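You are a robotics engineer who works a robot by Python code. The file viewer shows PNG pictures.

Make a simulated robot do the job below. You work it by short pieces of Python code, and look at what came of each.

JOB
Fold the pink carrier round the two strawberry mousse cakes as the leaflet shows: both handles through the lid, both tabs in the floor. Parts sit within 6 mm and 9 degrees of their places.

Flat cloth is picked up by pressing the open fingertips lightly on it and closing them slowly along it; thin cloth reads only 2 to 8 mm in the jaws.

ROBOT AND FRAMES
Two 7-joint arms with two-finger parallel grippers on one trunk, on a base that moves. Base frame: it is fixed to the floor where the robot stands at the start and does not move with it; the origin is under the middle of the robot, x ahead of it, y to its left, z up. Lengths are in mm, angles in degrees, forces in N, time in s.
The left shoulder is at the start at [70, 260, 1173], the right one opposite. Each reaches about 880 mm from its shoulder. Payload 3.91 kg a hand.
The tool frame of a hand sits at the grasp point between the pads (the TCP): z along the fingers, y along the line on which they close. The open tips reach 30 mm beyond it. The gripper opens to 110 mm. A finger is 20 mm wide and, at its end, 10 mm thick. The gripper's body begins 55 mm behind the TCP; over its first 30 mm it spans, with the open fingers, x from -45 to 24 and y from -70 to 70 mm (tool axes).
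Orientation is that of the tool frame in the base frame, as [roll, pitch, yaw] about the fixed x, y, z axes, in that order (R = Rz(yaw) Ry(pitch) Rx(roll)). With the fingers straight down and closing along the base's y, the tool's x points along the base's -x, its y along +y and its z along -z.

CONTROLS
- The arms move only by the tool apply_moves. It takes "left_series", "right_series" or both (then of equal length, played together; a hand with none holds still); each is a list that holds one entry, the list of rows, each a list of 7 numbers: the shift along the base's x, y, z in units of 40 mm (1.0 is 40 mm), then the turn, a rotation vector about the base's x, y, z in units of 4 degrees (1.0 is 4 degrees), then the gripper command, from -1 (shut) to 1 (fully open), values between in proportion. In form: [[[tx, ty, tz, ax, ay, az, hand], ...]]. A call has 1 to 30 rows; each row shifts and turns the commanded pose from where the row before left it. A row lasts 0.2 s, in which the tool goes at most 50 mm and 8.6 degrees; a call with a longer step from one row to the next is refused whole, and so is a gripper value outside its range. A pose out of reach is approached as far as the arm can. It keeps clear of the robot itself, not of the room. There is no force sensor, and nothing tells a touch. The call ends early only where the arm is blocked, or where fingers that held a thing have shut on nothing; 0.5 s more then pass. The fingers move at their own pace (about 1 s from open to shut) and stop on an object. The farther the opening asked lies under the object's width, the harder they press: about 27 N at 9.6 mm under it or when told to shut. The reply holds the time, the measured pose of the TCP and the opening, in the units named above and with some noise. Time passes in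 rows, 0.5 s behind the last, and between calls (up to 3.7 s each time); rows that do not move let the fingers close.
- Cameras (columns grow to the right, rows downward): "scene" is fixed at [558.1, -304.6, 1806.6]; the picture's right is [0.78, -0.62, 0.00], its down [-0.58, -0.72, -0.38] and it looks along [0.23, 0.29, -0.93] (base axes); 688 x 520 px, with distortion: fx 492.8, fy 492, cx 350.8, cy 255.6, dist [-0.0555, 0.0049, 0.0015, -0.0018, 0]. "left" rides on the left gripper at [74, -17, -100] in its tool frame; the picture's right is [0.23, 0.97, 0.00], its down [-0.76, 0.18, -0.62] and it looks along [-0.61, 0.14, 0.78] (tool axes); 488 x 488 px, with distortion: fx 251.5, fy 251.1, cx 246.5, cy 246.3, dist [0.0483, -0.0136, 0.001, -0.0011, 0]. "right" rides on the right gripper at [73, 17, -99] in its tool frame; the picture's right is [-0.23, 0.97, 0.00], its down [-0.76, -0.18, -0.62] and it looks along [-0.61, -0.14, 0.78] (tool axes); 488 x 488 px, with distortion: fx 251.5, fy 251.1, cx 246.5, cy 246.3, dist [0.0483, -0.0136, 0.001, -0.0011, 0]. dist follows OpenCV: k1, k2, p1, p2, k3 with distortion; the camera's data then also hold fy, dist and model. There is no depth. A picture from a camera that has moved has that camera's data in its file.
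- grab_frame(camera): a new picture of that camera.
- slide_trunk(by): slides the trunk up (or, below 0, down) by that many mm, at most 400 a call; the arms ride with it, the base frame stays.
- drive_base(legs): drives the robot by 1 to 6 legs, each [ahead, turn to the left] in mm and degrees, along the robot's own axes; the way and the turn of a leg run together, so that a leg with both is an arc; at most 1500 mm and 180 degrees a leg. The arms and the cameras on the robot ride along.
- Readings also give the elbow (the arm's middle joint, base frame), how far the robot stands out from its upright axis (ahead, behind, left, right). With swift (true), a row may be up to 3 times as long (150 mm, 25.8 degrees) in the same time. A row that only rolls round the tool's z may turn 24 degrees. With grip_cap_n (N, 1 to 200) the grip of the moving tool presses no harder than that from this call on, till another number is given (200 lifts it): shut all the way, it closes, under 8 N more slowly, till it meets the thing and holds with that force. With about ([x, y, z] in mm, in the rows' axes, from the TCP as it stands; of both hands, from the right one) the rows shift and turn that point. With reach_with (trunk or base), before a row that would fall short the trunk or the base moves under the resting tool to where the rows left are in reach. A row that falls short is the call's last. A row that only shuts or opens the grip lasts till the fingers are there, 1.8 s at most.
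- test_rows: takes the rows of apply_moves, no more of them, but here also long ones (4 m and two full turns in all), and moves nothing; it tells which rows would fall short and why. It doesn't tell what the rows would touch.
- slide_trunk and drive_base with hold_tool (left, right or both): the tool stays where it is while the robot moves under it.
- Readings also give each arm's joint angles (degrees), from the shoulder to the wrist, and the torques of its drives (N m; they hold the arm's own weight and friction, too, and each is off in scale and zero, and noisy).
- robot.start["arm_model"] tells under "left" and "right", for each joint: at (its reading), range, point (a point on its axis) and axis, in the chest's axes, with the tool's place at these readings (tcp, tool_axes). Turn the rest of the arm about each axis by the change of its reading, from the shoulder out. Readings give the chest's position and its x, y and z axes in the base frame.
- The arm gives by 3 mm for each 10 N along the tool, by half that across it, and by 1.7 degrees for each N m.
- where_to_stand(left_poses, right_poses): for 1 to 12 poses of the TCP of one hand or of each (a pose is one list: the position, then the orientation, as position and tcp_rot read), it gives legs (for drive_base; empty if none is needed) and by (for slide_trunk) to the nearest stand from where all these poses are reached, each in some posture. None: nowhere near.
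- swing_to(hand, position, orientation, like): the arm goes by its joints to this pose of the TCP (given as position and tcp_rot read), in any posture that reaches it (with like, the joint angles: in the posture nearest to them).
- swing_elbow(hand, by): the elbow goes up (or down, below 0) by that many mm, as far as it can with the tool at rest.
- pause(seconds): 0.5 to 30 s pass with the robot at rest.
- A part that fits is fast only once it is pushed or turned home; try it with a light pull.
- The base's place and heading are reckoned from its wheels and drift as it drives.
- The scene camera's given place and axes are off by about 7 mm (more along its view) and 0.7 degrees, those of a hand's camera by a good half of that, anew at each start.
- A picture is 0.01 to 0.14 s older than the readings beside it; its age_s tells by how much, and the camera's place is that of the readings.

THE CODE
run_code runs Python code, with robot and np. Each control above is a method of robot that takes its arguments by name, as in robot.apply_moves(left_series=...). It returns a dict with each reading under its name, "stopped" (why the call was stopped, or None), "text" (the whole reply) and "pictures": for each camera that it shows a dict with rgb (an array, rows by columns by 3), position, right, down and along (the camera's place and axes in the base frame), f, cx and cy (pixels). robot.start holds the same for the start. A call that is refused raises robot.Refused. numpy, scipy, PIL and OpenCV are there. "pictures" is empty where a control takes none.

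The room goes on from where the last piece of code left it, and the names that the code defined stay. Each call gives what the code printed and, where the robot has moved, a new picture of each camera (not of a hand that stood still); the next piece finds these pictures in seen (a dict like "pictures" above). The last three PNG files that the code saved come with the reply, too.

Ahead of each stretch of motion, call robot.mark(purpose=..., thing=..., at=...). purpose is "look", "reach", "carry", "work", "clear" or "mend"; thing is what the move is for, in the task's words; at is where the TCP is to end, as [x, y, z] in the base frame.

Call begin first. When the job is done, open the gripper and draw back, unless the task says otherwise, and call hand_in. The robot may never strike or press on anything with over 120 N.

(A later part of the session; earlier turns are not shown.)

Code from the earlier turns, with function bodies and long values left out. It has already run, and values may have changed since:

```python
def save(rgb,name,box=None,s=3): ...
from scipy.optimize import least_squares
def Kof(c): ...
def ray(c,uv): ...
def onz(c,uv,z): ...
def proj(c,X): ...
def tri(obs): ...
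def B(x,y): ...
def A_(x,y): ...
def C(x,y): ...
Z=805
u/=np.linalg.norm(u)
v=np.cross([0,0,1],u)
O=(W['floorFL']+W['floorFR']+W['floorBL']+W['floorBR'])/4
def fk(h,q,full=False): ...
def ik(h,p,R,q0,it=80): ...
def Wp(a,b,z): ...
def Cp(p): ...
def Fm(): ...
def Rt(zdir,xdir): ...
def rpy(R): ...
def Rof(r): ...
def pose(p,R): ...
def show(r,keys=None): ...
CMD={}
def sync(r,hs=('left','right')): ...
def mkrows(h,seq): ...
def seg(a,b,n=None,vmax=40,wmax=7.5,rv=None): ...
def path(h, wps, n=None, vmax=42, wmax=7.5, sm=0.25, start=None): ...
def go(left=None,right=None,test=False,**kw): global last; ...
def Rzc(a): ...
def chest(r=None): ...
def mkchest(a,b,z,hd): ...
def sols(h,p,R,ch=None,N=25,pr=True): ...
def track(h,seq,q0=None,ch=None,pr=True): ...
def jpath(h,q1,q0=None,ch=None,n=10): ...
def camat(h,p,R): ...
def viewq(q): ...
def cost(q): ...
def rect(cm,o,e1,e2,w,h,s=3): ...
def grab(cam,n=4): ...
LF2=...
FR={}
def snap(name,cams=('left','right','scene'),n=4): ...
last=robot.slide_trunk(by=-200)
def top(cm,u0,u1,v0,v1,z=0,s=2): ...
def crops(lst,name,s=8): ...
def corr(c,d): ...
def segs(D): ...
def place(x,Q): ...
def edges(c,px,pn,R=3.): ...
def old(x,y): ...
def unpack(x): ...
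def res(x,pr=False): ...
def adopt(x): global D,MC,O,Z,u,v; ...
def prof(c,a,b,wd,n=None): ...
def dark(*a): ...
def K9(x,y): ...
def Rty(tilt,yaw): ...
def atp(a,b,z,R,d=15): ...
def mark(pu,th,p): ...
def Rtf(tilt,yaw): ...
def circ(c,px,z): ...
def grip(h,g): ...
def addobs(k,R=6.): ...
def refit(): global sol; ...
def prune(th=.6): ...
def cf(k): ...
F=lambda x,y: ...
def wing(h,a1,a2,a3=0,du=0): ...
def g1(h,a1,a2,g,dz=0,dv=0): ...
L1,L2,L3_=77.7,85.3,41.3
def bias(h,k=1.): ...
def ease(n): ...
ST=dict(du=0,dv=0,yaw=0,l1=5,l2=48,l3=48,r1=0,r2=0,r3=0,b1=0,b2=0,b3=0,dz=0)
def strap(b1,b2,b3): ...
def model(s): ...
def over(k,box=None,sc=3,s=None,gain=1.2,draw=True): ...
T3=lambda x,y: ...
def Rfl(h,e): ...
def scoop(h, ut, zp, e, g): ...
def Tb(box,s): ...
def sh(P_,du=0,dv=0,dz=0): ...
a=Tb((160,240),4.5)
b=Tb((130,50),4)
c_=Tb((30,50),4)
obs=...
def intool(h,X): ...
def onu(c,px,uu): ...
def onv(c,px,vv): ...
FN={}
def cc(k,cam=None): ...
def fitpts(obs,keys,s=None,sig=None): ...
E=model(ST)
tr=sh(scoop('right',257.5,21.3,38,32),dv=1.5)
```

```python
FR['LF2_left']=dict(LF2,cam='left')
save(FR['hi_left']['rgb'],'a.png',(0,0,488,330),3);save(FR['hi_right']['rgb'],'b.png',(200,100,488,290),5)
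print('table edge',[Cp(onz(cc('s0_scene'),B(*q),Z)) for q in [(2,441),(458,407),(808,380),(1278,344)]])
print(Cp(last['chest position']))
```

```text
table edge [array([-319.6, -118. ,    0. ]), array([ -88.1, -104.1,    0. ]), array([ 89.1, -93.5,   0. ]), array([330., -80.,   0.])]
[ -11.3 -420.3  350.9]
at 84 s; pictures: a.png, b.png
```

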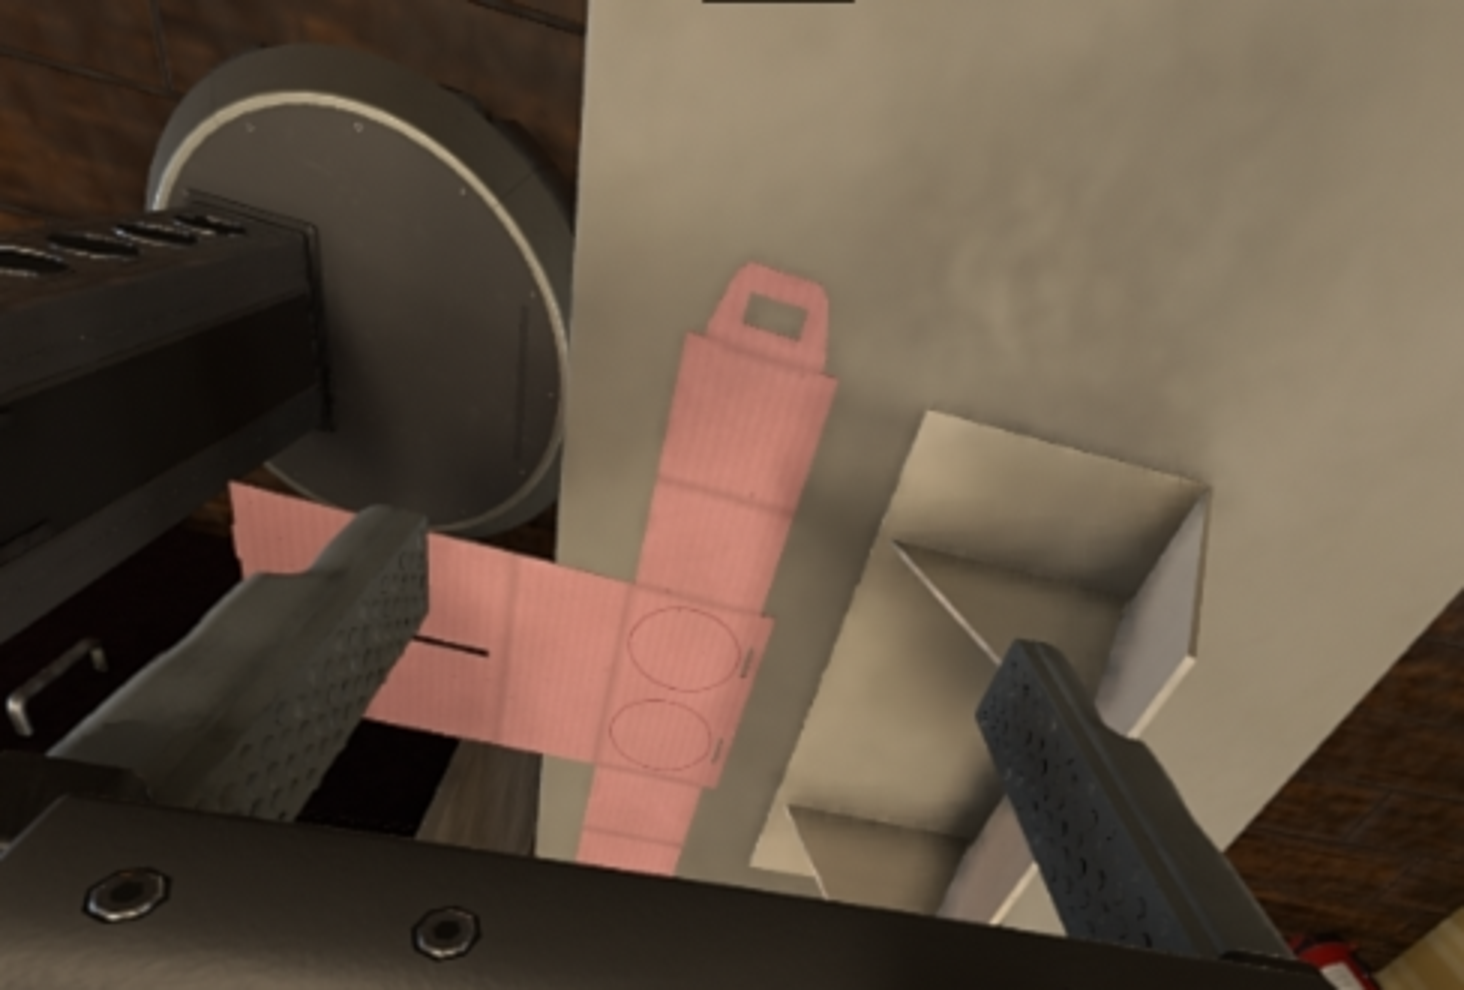

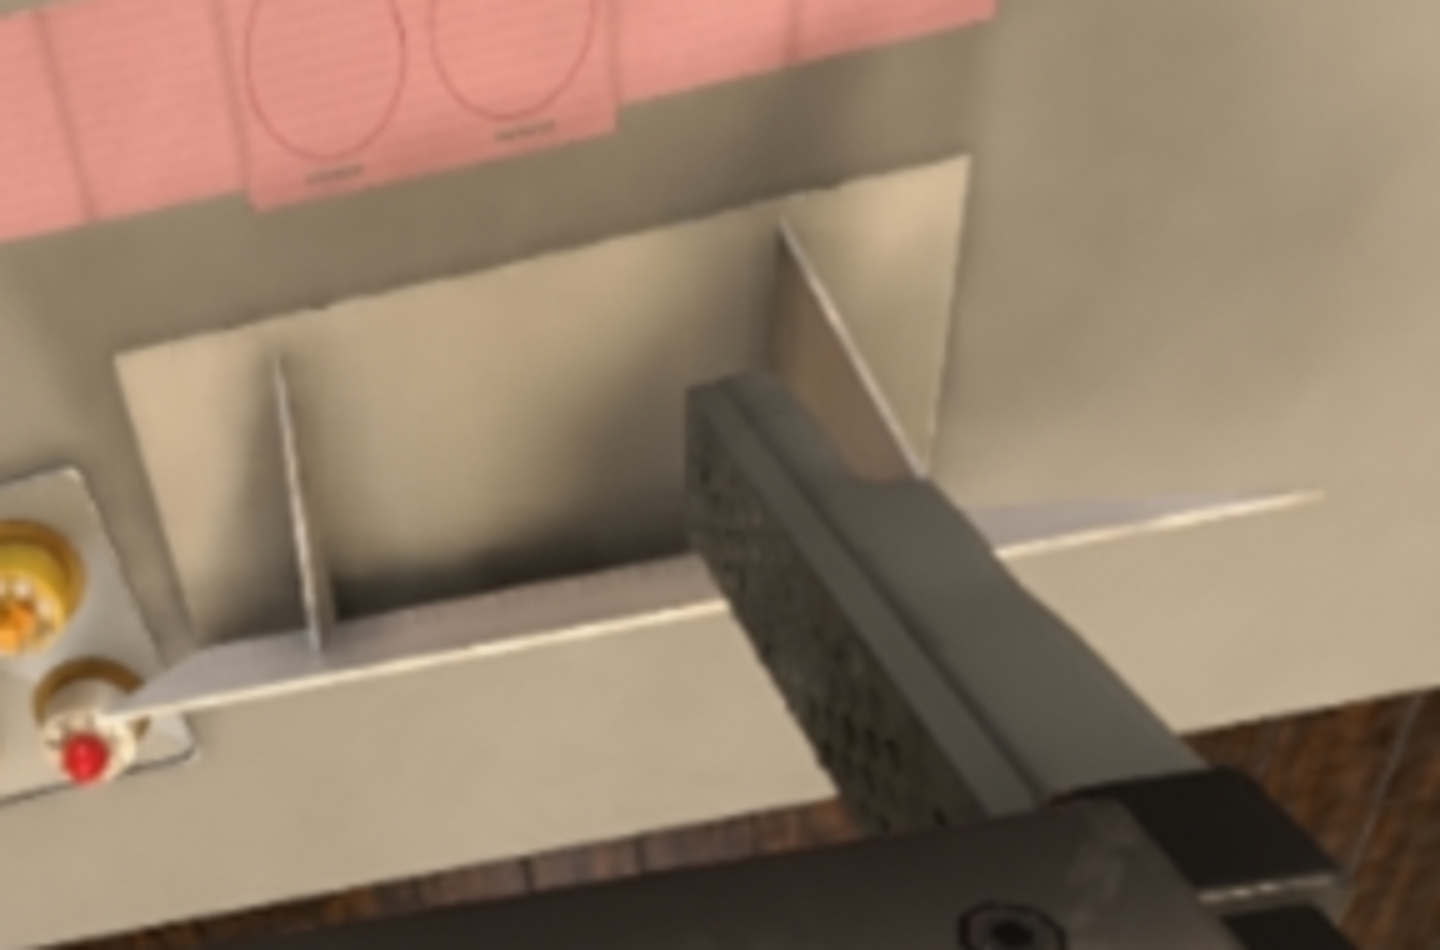

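```python
b=Tb((200,100),5);hl,hr,Sc=cc('hi_left'),cc('hi_right'),cc('s0_scene')
X,e=tri([(hl,T3(1189,655)),(hr,b(1327,490)),(cc('w7_scene'),(165,167.5))]);print('stand top L',Cp(X),e,'R',Cp(onz(Sc,A_(990,199),X[2])))
print('rib feet',Cp(onz(hl,T3(893,541),Z+3)),Cp(onz(hl,T3(789,805),Z+3)));uu=Cp(onz(hl,T3(893,541),Z+3))[0];print('rib top',onu(Sc,A_(257,242),uu))
X,e=tri([(hl,T3(305,232)),(cc('lo_left'),T3(213,252))]);print('column foot',Cp(X),e)
X,e=tri([(hl,T3(230,481)),(Sc,B(448,824))]);print('strap end',Cp(X),e)
def chain(seq,rest,wd,L=(L1,L2),Y=30):
    rest=np.array(rest,float)
    for a in seq:
        th=np.array([a[0],a[1]-a[0],a[2]-a[1]]);rest=np.clip(rest,th-Y,th+Y);M=(th-rest)/Y*np.array(wd)
        d=lambda a:np.array([np.cos(np.radians(a)),np.sin(np.radians(a))]);r1=L[1]*d(a[1]);r0=r1+L[0]*d(a[0])
        F=np.linalg.lstsq(np.array([[-r0[1],r0[0]],[-r1[1],r1[0]]]),[M[0]-M[2],M[1]-M[2]],rcond=None)[0]*80
        print(np.round(a),'tip',r0.round(),'rest',rest.round(),'F(out,up)',F)
def lerp(wps,ns):
    out=[]
    for a,b,n in zip(wps[:-1],wps[1:],ns): out+=[np.array(a,float)+(np.array(b,float)-a)*t for t in np.arange(1,n+1)/n]
    return out
chain(lerp([(0,15,38),(30,64,42),(65,95,45),(103,127,48),(75,147,51),(46,165,54),(73,162,58)],[2,2,2,2,2,2]),(0,14,0),(1,1,.76))
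```

```text
stand top L [-248.7  144.4  261.8] [0.7, 0.6, 1.2] R [171.5 151.1 261.8]
rib feet [-165.9  114.5    3. ] [ 84.3 122.2   3. ]
rib top [-165.9  181.6  191.8]
column foot [-106.8 -508.1 -609.1] [1.0, 1.0]
strap end [ -85.7 -303.6   -1.4] [0.7, 0.7]
[15. 40. 40.] tip [141.  74.] rest [ 0. 14.  0.] F(out,up) [-0.4  0. ]
[30. 64. 42.] tip [105. 116.] rest [ 0. 14.  0.] F(out,up) [-1.5 -0.5]
[48. 80. 44.] tip [ 68. 141.] rest [18. 14. -6.] F(out,up) [-1.5 -1. ]
[65. 95. 45.] tip [ 25. 155.] rest [ 35.  14. -20.] F(out,up) [-1.1 -1.2]
[ 84. 111.  46.] tip [-22. 157.] rest [ 54.  14. -34.] F(out,up) [-0.7 -1.3]
[103. 127.  48.] tip [-69. 144.] rest [ 73.  14. -49.] F(out,up) [-0.4 -1.1]
[ 89. 137.  50.] tip [-61. 136.] rest [ 73.  18. -58.] F(out,up) [ 0.4 -2.7]
[ 75. 147.  51.] tip [-51. 122.] rest [ 73.  42. -66.] F(out,up) [ 0.4 -2.2]
[ 60. 156.  52.] tip [-40. 102.] rest [ 73.  66. -74.] F(out,up) [ 0.5 -2. ]
[ 46. 165.  54.] tip [-28.  78.] rest [ 73.  89. -81.] F(out,up) [ 0.8 -1.9]
[ 60. 164.  56.] tip [-42.  91.] rest [ 73.  89. -81.] F(out,up) [ 0.4 -1.3]
[ 73. 162.  58.] tip [-58. 101.] rest [ 73.  89. -81.] F(out,up) [-0.2 -0.5]
at 84 s; pictures: none, as the robot has not moved
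```

```python
def reframe(du,dv,yaw):
    global O,u,v
    O=O+du*u+dv*v;u=Rzc(yaw)@u;v=Rzc(yaw)@v
OA,uA,vA=O.copy(),u.copy(),v.copy()
reframe(ST['du'],ST['dv'],ST['yaw']);ST.update(du=0,dv=0,yaw=0,dz=0)
def hframe(h,a1,a2,a3):
    p0,p1,p2,p3,d=wing(h,a1,a2,a3);return Wp(*p2),Rfl(h,a3)
G={}
for h in ('left','right'):
    pc=Cp(CMD[h][0]+44.3*CMD[h][1][:,2]);p1=wing(h,0,0)[1];a2=np.degrees(np.arctan2(pc[2]-p1[2],abs(pc[0]-p1[0])))
    pp,RR=hframe(h,0,a2,38);G[h]=(RR.T@(CMD[h][0]-pp),RR.T@CMD[h][1],a2);print(h,a2,G[h][0])
def g2(h,a,g=0):
    pp,RR=hframe(h,*a);return [pp+RR@G[h][0],RR@G[h][1],g]
S={}
for h in ('left','right'):
    A=lerp([(0,G[h][2],38),(3,22,38.4),(30,64,42),(65,95,45),(86,113,46.5),(90,116.5,47)],[1,5,5,3,1])
    S[h]=[sh(g2(h,a),dv=-35*np.clip(i/7,0,1)) for i,a in enumerate(A)]
r=go(**S,test=True)
if 'every row' in r['text']:
    mark('work','pink carrier side walls',S['right'][-1][0]);show(go(**S,grip_cap_n=27));snap('x1')
    reframe(0,-35,0);ST.update(l1=90,l2=116.5,l3=47,r1=90,r2=116.5,r3=47)
    save(over('x1_left'),'a.png',None,1);save(over('x1_right'),'b.png',None,1);save(over('x1_scene',(220,210,420,370),6),'c.png',None,1)
```

```text
left 11.307727110955593 [  3.4  -0.2 -44.7]
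right 16.00551681796714 [  0.3   0.8 -46.3]
15 rows: every row is in reach
left err [-0.9  0.4  1.8] [ 0.1 -0.4 -0.1]
right err [0.3 0.7 0.4] [ 0.2 -0.1 -0.2]
stopped None; time_s 87.0; robot x, y, heading [422.5, -334.1, 54.9]; chest position [422.0, -332.5, 1170.6]; trunk travel left (down, up) [-682.0, 258.0]; 
left C [-79.3 -31.1 189.4] z [0.687, -0.009, -0.727] x [0.013, 1.0, 0.0] gap 1.0 
   q [109.6, 38.7, -110.7, 134.5, -30.2, 2.4, 5.0] tq [16.98, -1.14, 7.59, -0.82, 1.64, 0.26, -0.49] elb [-486.1  -59.7  443.8]
right C [ 80.2 -34.  188.7] z [-0.681, 0.014, -0.733] x [0.014, 1.0, 0.005] gap 1.0 
   q [107.9, 44.2, -107.6, 138.1, -34.4, 0.6, 6.3] tq [15.49, -1.71, 7.01, -1.53, 1.63, 0.17, 0.11] elb [489.4 -58.1 434.5]
at 87 s; pictures: scene, right, left, a.png, b.png, c.png
```

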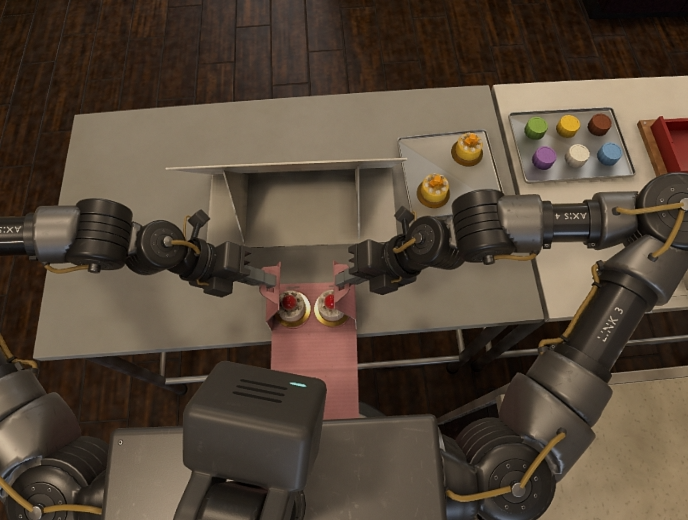

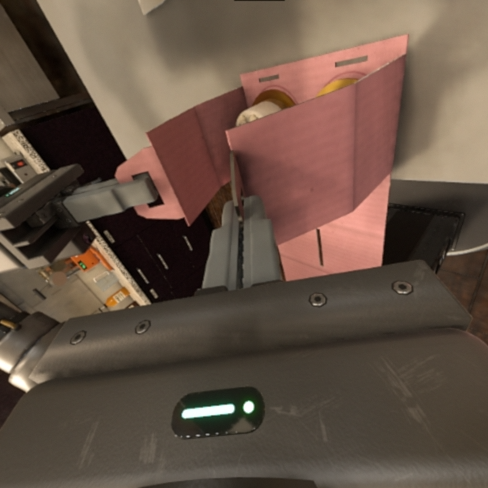

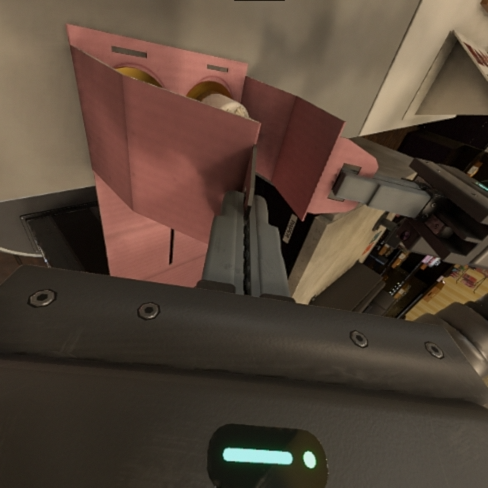

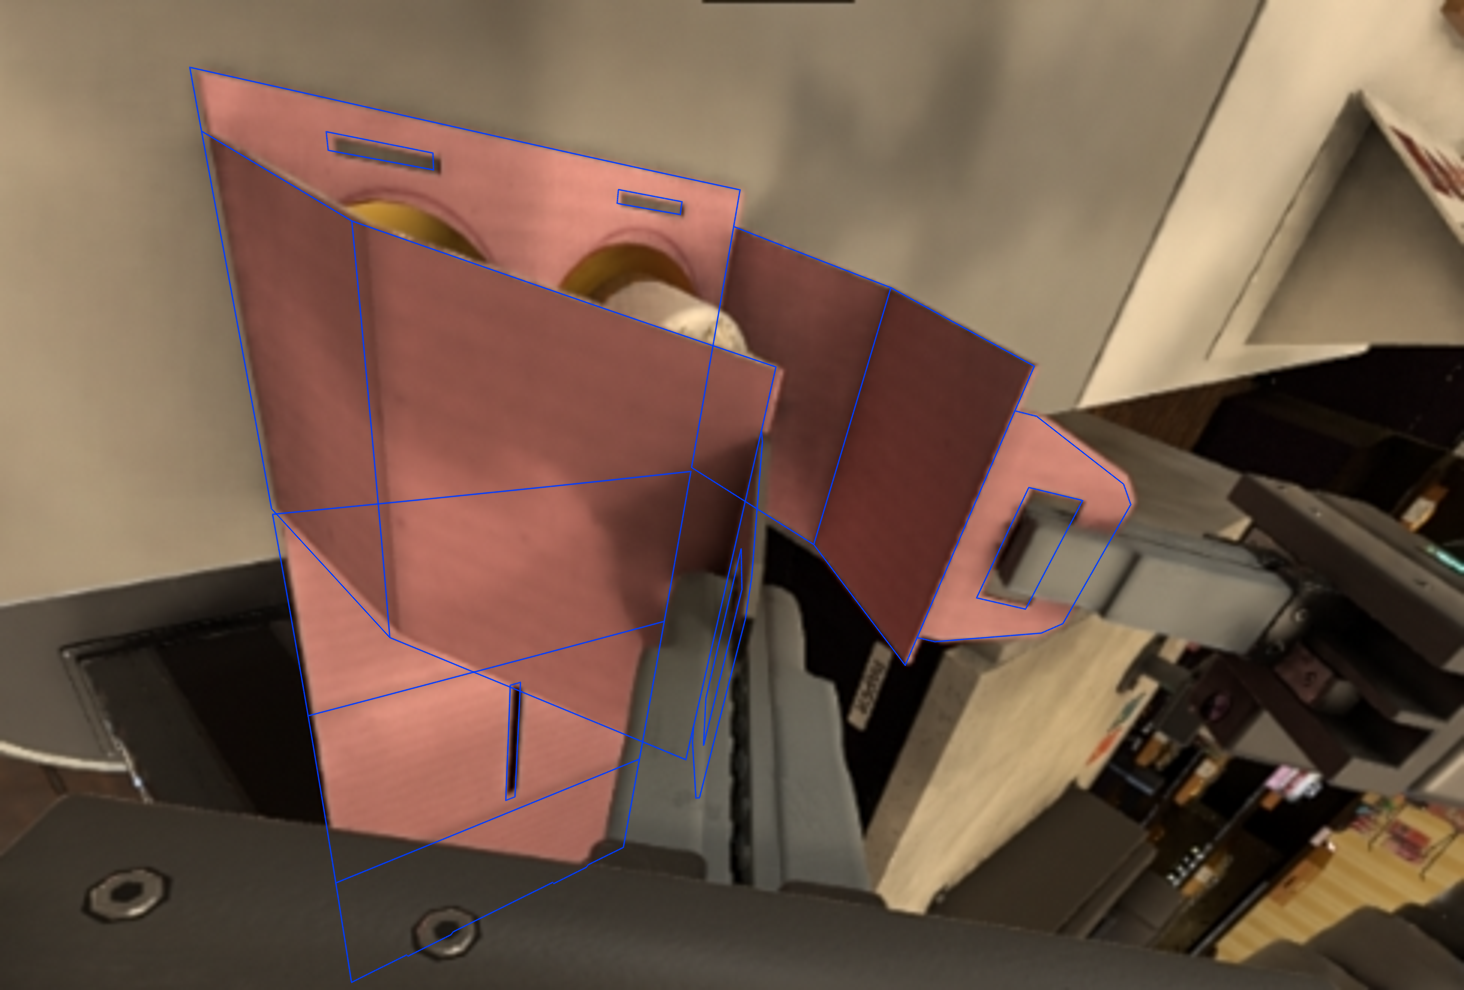

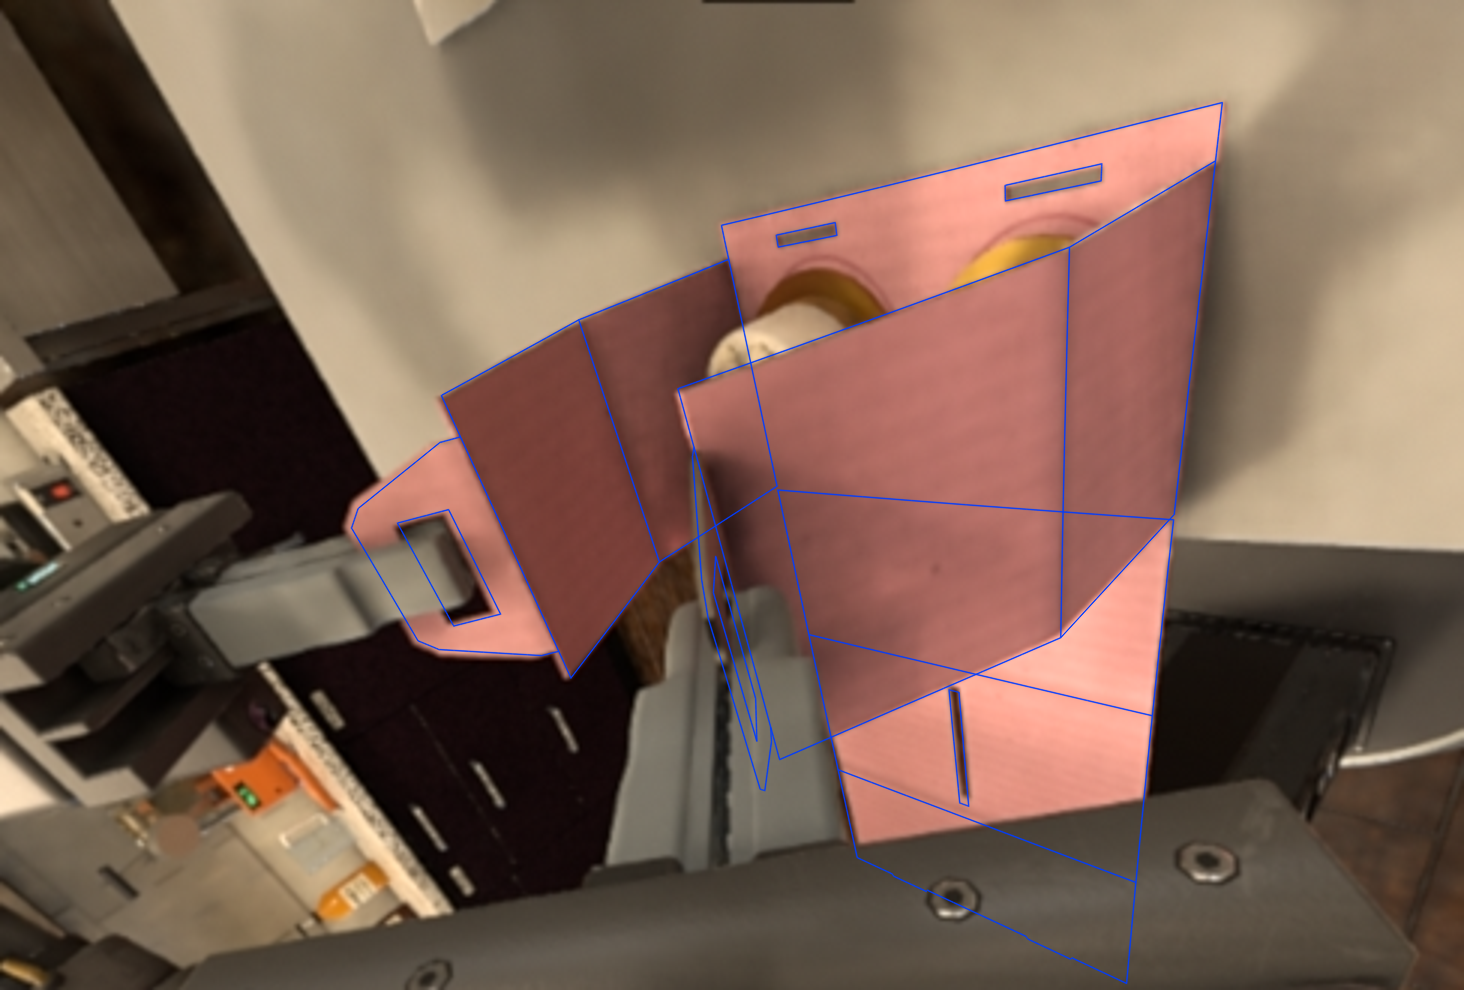

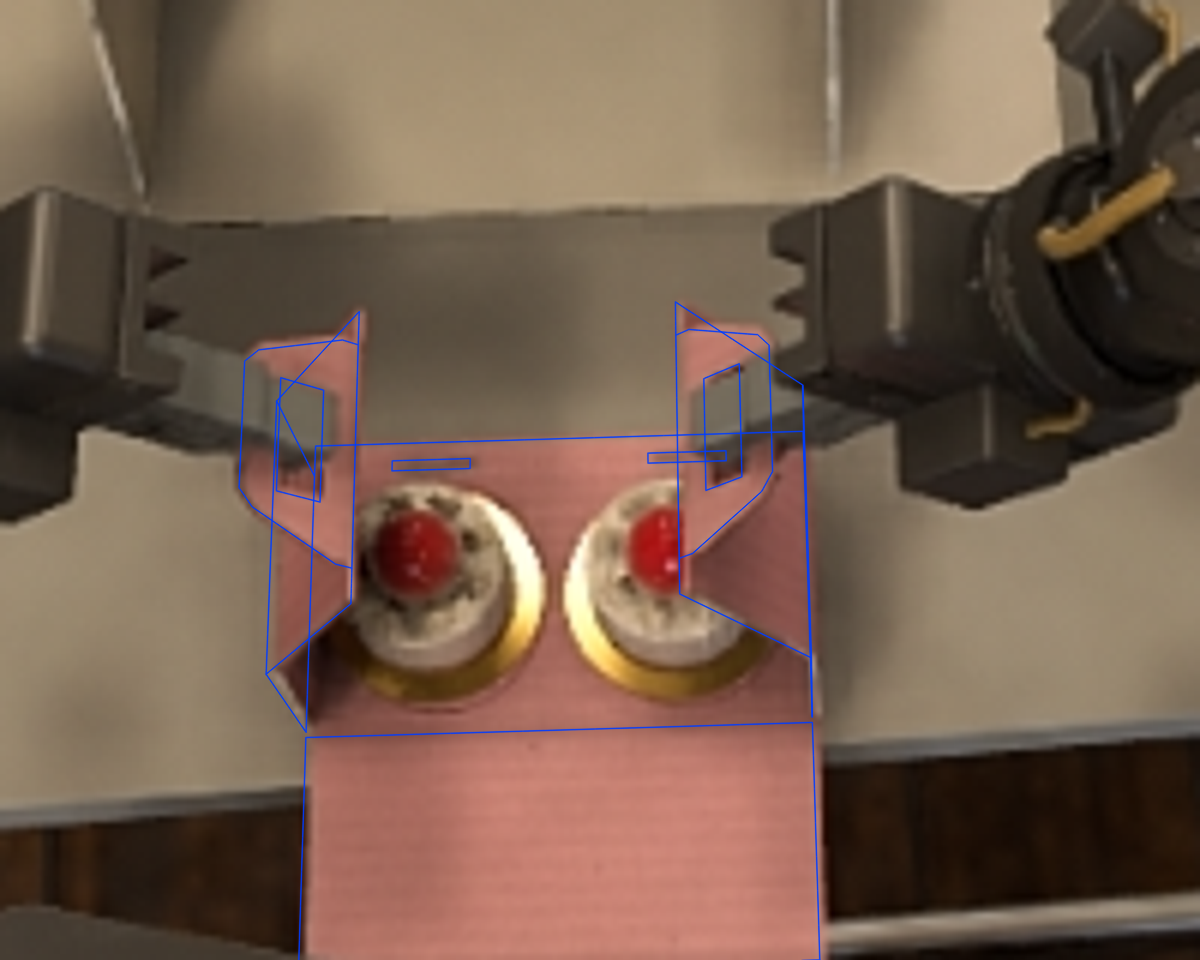

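```python
A=lerp([(90,116.5,47),(100,124,47.7),(104,127,48)],[2,2])
S={h:[sh(g2(h,a),du=.5) for a in A] for h in ('left','right')}
r=go(**S,test=True)
if 'every row' in r['text']:
    mark('work','pink carrier side walls',S['right'][-1][0]);show(go(**S));snap('x2')
    ST.update(l1=104,l2=127,l3=48,r1=104,r2=127,r3=48,du=.8)
    save(np.hstack([over('x2_left',(40,0,400,280),2),over('x2_right',(80,0,440,280),2)]),'a.png',None,1);save(over('x2_scene',(220,210,420,370),5),'c.png',None,1)
```

```text
4 rows: every row is in reach
left err [-0.8  0.4  0.2] [-0.2 -0.3  0.2]
right err [-0.4  0.9  0.8] [-0.1 -0.3  0. ]
stopped None; time_s 88.4; robot x, y, heading [422.5, -334.1, 54.9]; chest position [421.8, -332.0, 1173.3]; trunk travel left (down, up) [-682.0, 258.0]; 
left C [-46.1   3.9 177.8] z [0.673, -0.009, -0.74] x [0.007, 1.0, -0.005] gap 1.0 
   q [107.7, 32.0, -110.0, 132.7, -30.5, -1.6, 8.3] tq [17.41, -0.93, 7.13, -0.43, 1.63, 0.14, -0.19] elb [-450.2   -0.1  447.6]
right C [ 47.4   1.2 179.2] z [-0.665, 0.007, -0.747] x [0.011, 1.0, 0.0] gap 1.4 
   q [106.6, 37.2, -108.1, 136.4, -33.8, -3.6, 9.2] tq [16.53, -0.94, 7.07, -1.56, 1.61, -0.1, 0.15] elb [452.6   0.7 439.2]
at 88 s; pictures: scene, right, left, a.png, c.png
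```

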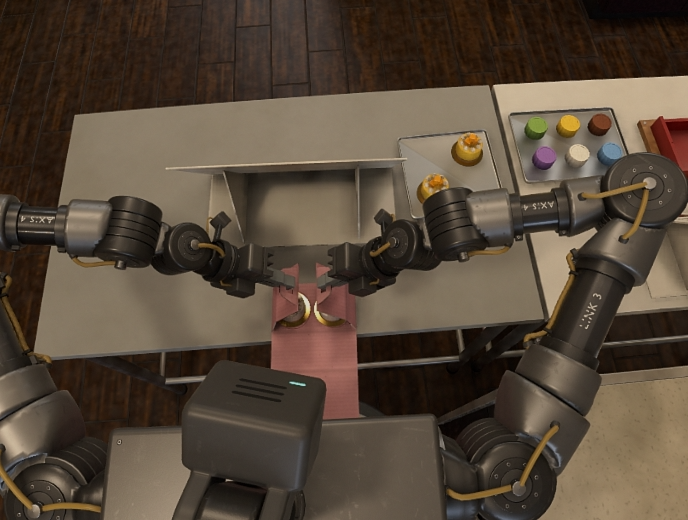

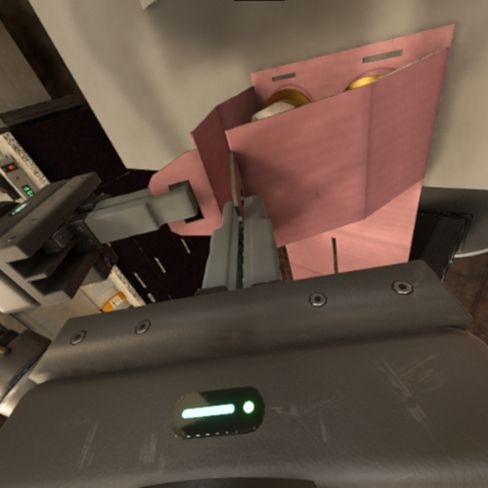

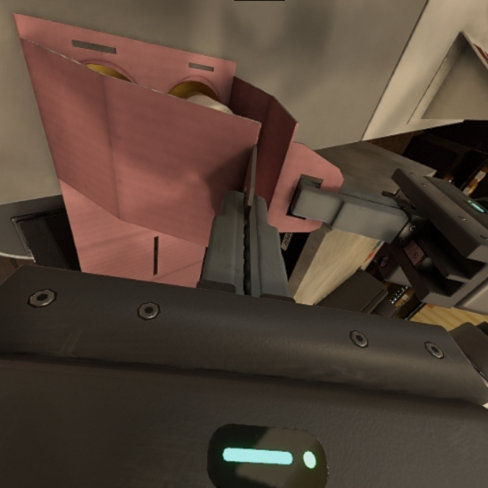

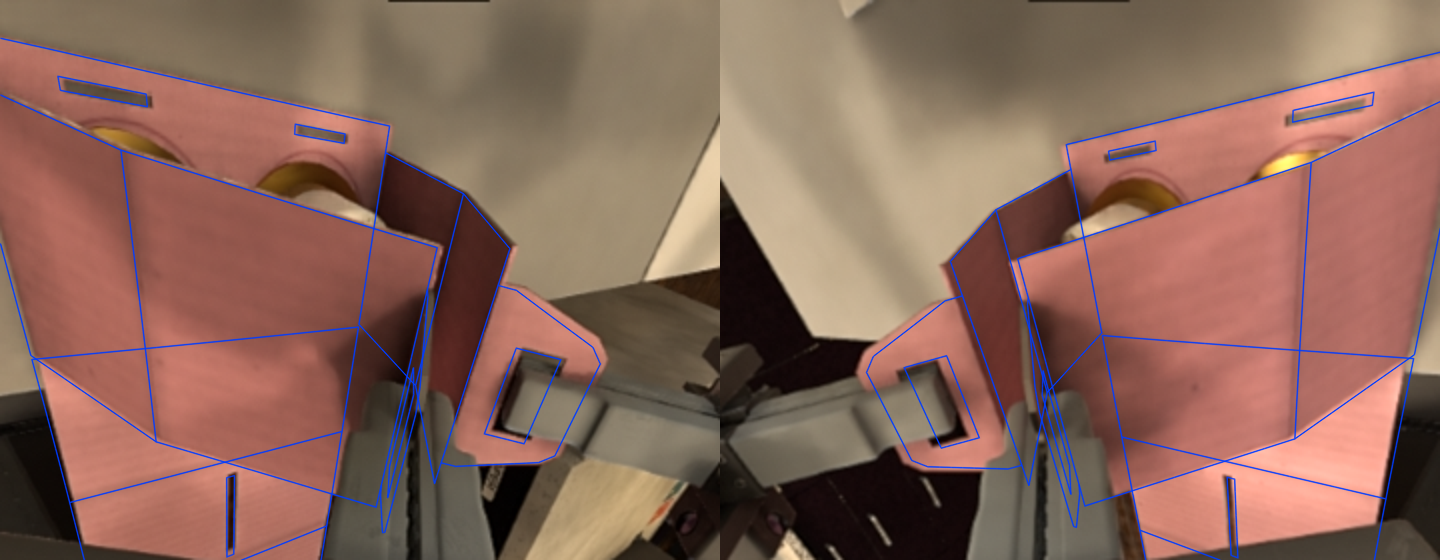

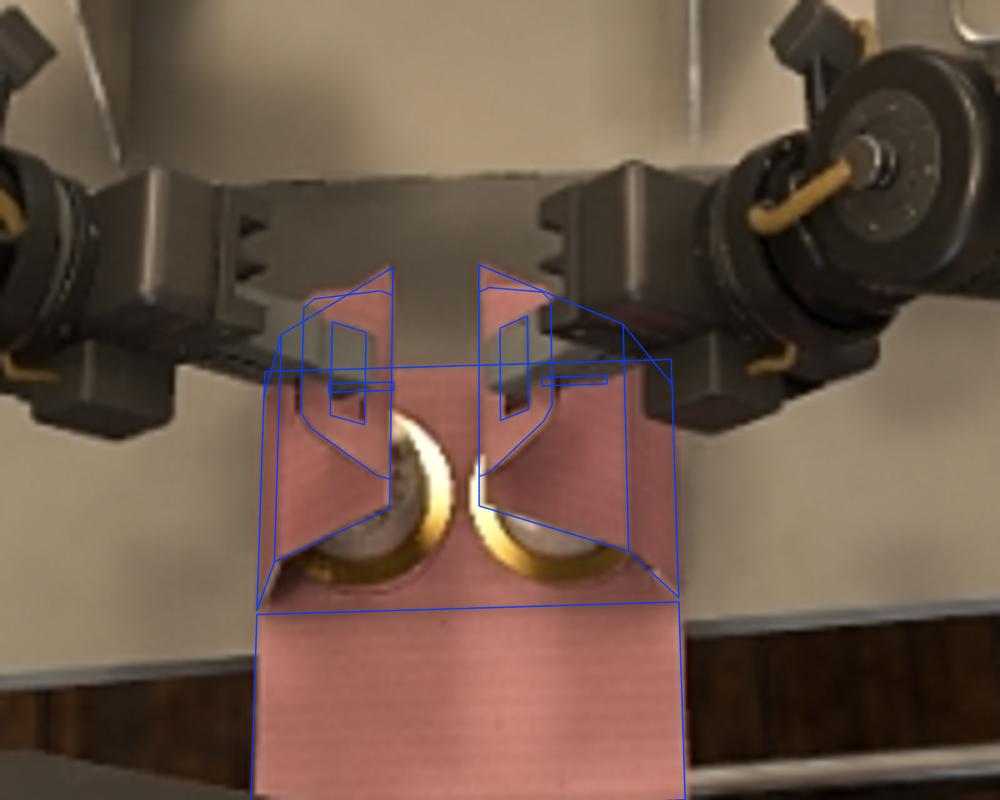

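```python
A=lerp([(104,127,48),(75,147,51),(50,163,54.5),(47,165,55)],[3,4,1])
S={h:[sh(g2(h,a),du=.5) for a in A] for h in ('left','right')}
r=go(**S,test=True)
if 'every row' in r['text']:
    mark('work','pink carrier top panels and handles',S['right'][-1][0]);show(go(**S));snap('x3')
    ST.update(l1=47,l2=165,l3=55,r1=47,r2=165,r3=55,du=.8)
    save(over('x3_left'),'a.png',None,1);save(over('x3_right'),'b.png',None,1);save(over('x3_scene',(220,210,420,370),5),'c.png',None,1)
```

```text
8 rows: every row is in reach
left err [-0.4  0.7  1.8] [-0.  -0.2  0. ]
right err [-0.6 -0.2 -0.2] [0.2 0.2 0.1]
stopped None; time_s 90.4; robot x, y, heading [422.5, -334.1, 54.9]; chest position [422.2, -332.4, 1172.8]; trunk travel left (down, up) [-682.0, 258.0]; 
left C [-82.1   4.2 118.2] z [0.576, -0.009, -0.817] x [0.011, 1.0, -0.003] gap 1.0 
   q [103.3, 32.9, -114.5, 132.0, -34.6, -4.8, 2.2] tq [16.96, -0.52, 7.0, 0.41, 1.25, 0.2, -0.23] elb [-452.6    4.7  418.8]
right C [ 83.6   0.1 117.1] z [-0.576, 0.011, -0.817] x [0.009, 1.0, 0.007] gap 1.0 
   q [102.7, 38.3, -113.7, 135.7, -36.8, -7.1, 2.7] tq [15.77, -1.56, 6.57, -1.09, 1.15, -0.26, 0.15] elb [459.9   2.1 410.1]
at 90 s; pictures: scene, right, left, a.png, b.png, c.png
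```

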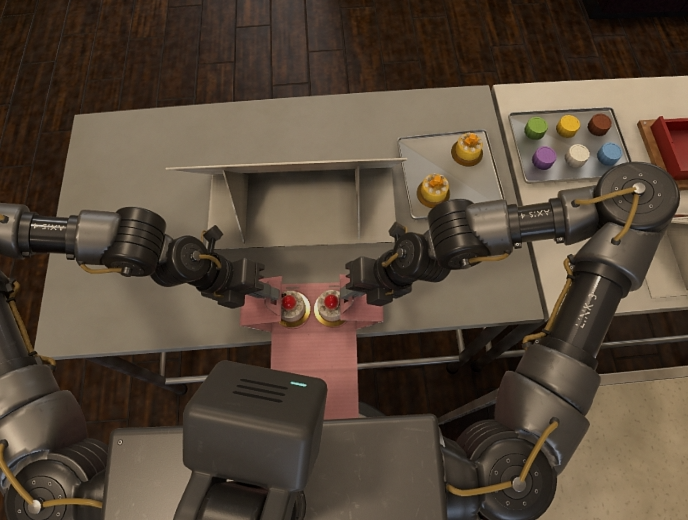

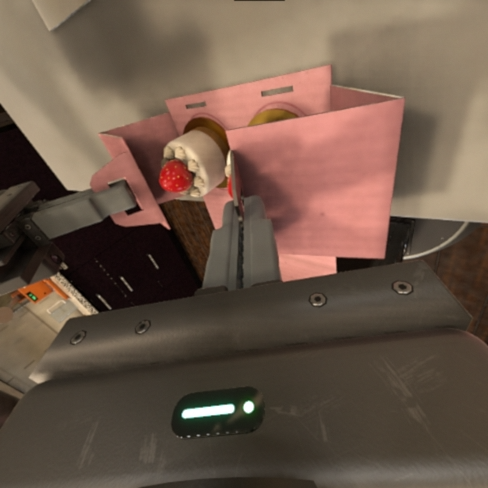

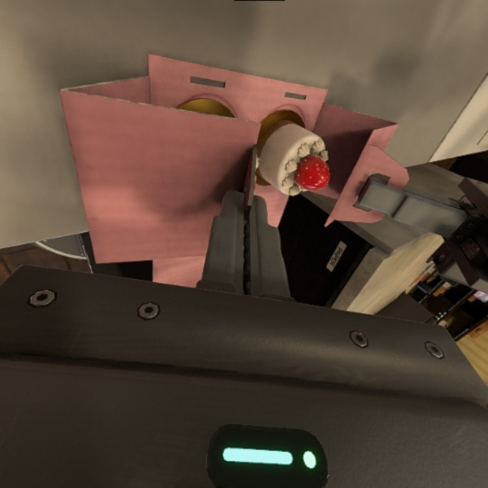

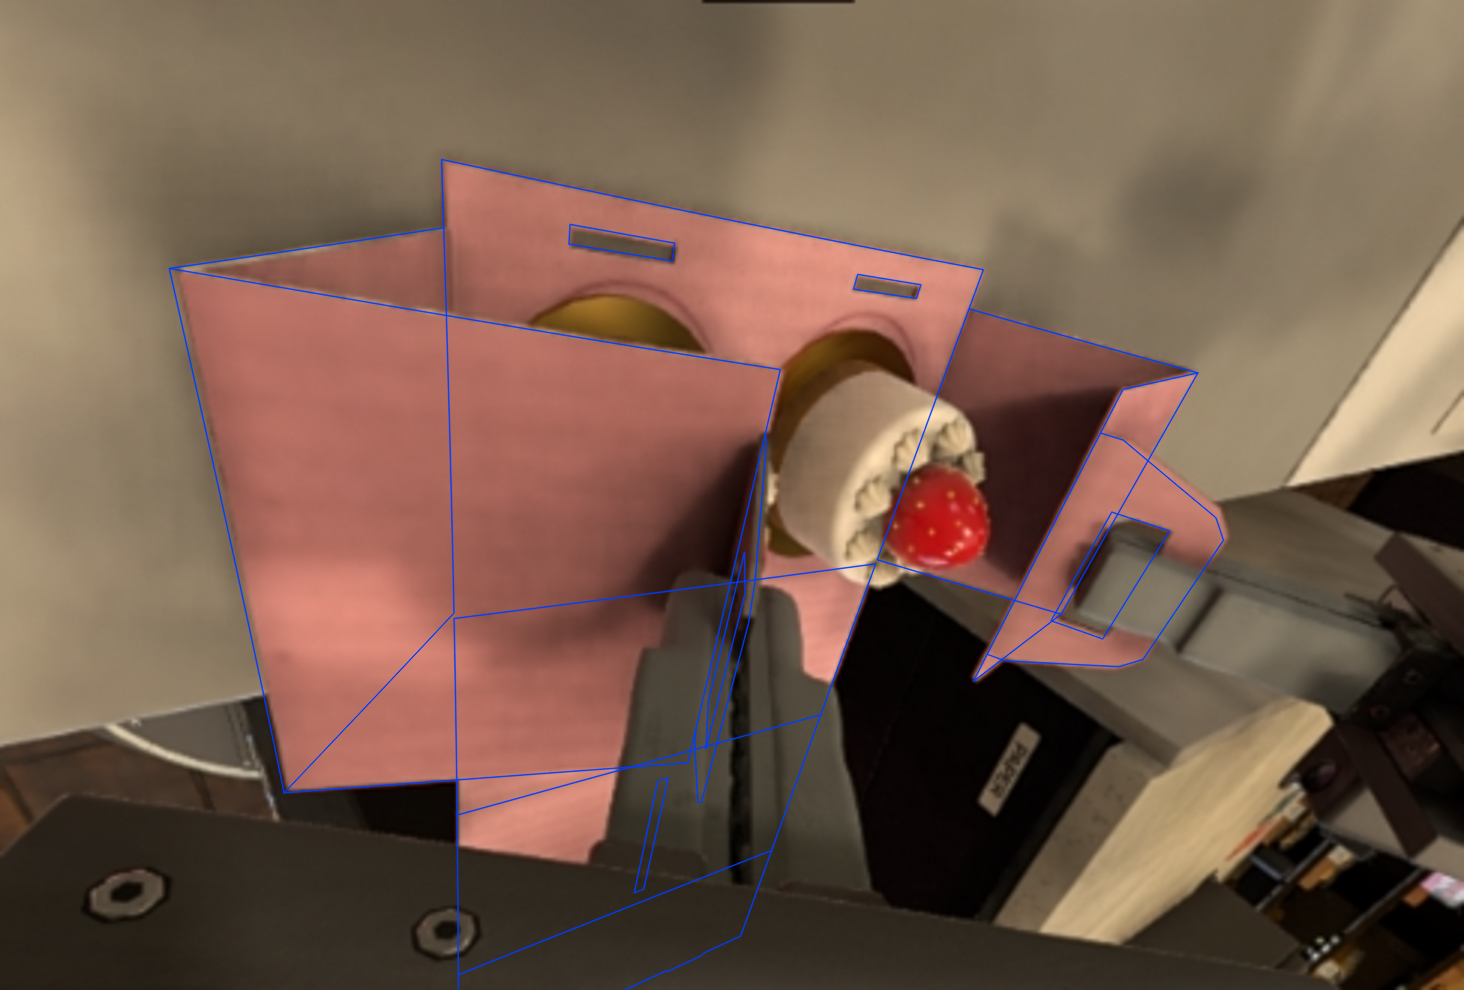

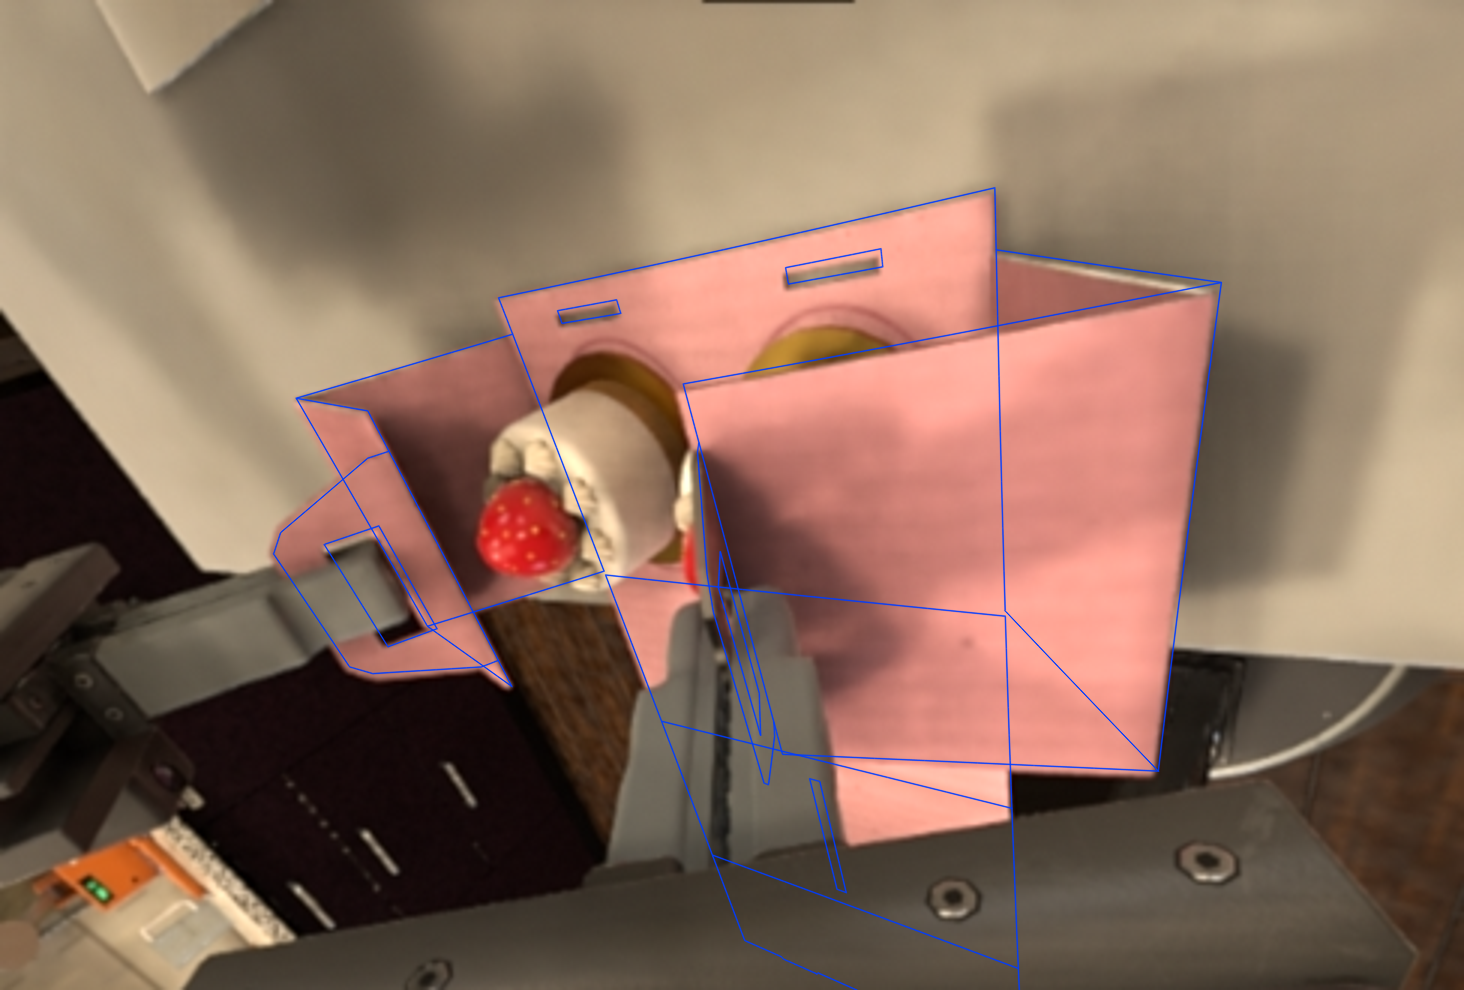

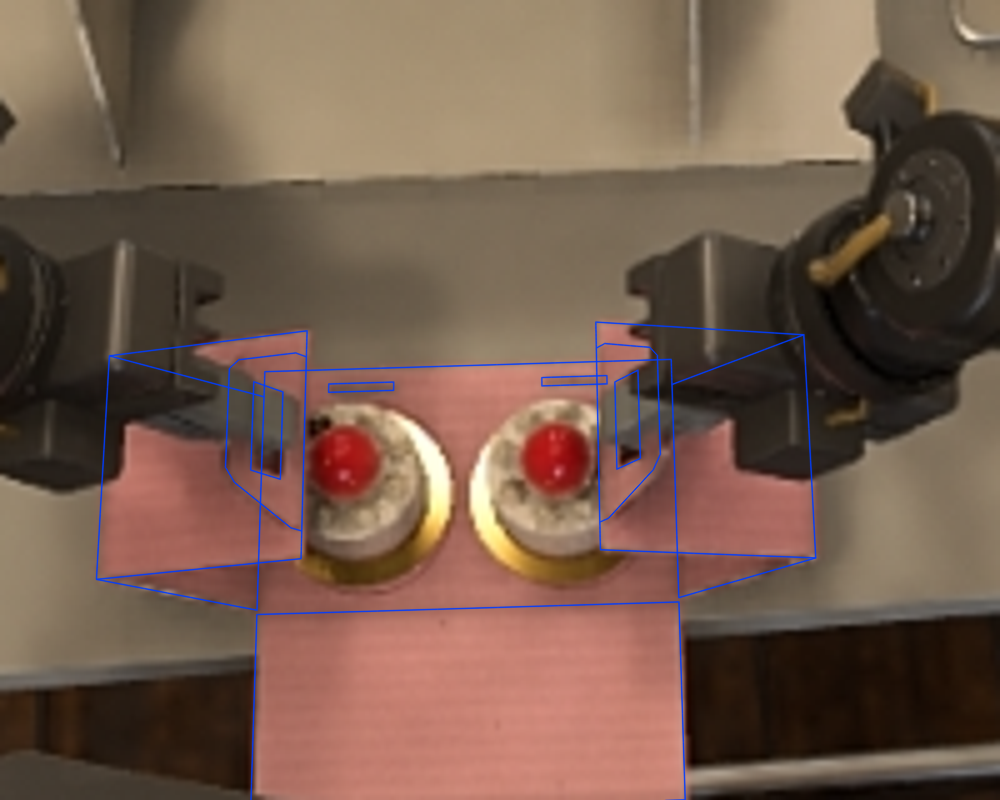

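```python
A=lerp([(47,165,55),(70,156,60)],[4])
S={}
for h in ('left','right'):
    s=[sh(g2(h,a),du=.5) for a in A];p,R,_=s[-1]
    s+=[[p,R,26]]+path(h,[[p-38*R[:,2]+[0,0,6],R,30]],n=3,start=[p,R,26]);S[h]=s
r=go(**S,test=True)
if 'every row' in r['text']:
    mark('work','pink carrier top panels and handles',S['right'][3][0]);go(**{h:s[:4] for h,s in S.items()})
    mark('clear','pink carrier handles',S['right'][-1][0]);show(go(**{h:s[4:] for h,s in S.items()}));snap('x4')
    ST.update(l1=74,l2=162,l3=82,r1=74,r2=162,r3=82,du=.8)
    save(over('x4_left'),'a.png',None,1);save(over('x4_right'),'b.png',None,1);save(over('x4_scene',(220,210,420,370),5),'c.png',None,1)
```

```text
8 rows: every row is in reach
left err [0.4 0.6 1.7] [-0.1 -0.3 -0.1]
right err [-0.2 -0.1 -1.3] [-0.1  0.1  0.1]
left err [-0.4 -1.   1.6] [ 0.  -0.2 -0.1]
right err [ 0.9  0.5 -0.9] [-0.1  0.1  0.1]
stopped None; time_s 93.3; robot x, y, heading [422.5, -334.1, 54.9]; chest position [421.8, -332.1, 1173.1]; trunk travel left (down, up) [-682.0, 258.0]; 
left C [-75.9   2.8 187.8] z [0.503, -0.009, -0.864] x [0.013, 1.0, -0.003] gap 30.4 
   q [115.5, 29.4, -110.6, 133.1, -39.7, 4.8, 14.2] tq [17.5, 0.17, 6.81, -2.17, 1.25, -0.22, 0.01] elb [-436.4   -7.1  489.9]
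right C [ 78.8   0.4 186.4] z [-0.501, 0.008, -0.865] x [0.009, 1.0, 0.003] gap 30.5 
   q [114.9, 34.7, -108.9, 137.0, -42.9, 3.1, 15.8] tq [16.4, -1.46, 6.94, -2.07, 1.08, 0.01, 0.01] elb [439.6  -3.4 483.8]
at 93 s; pictures: scene, right, left, a.png, b.png, c.png
```

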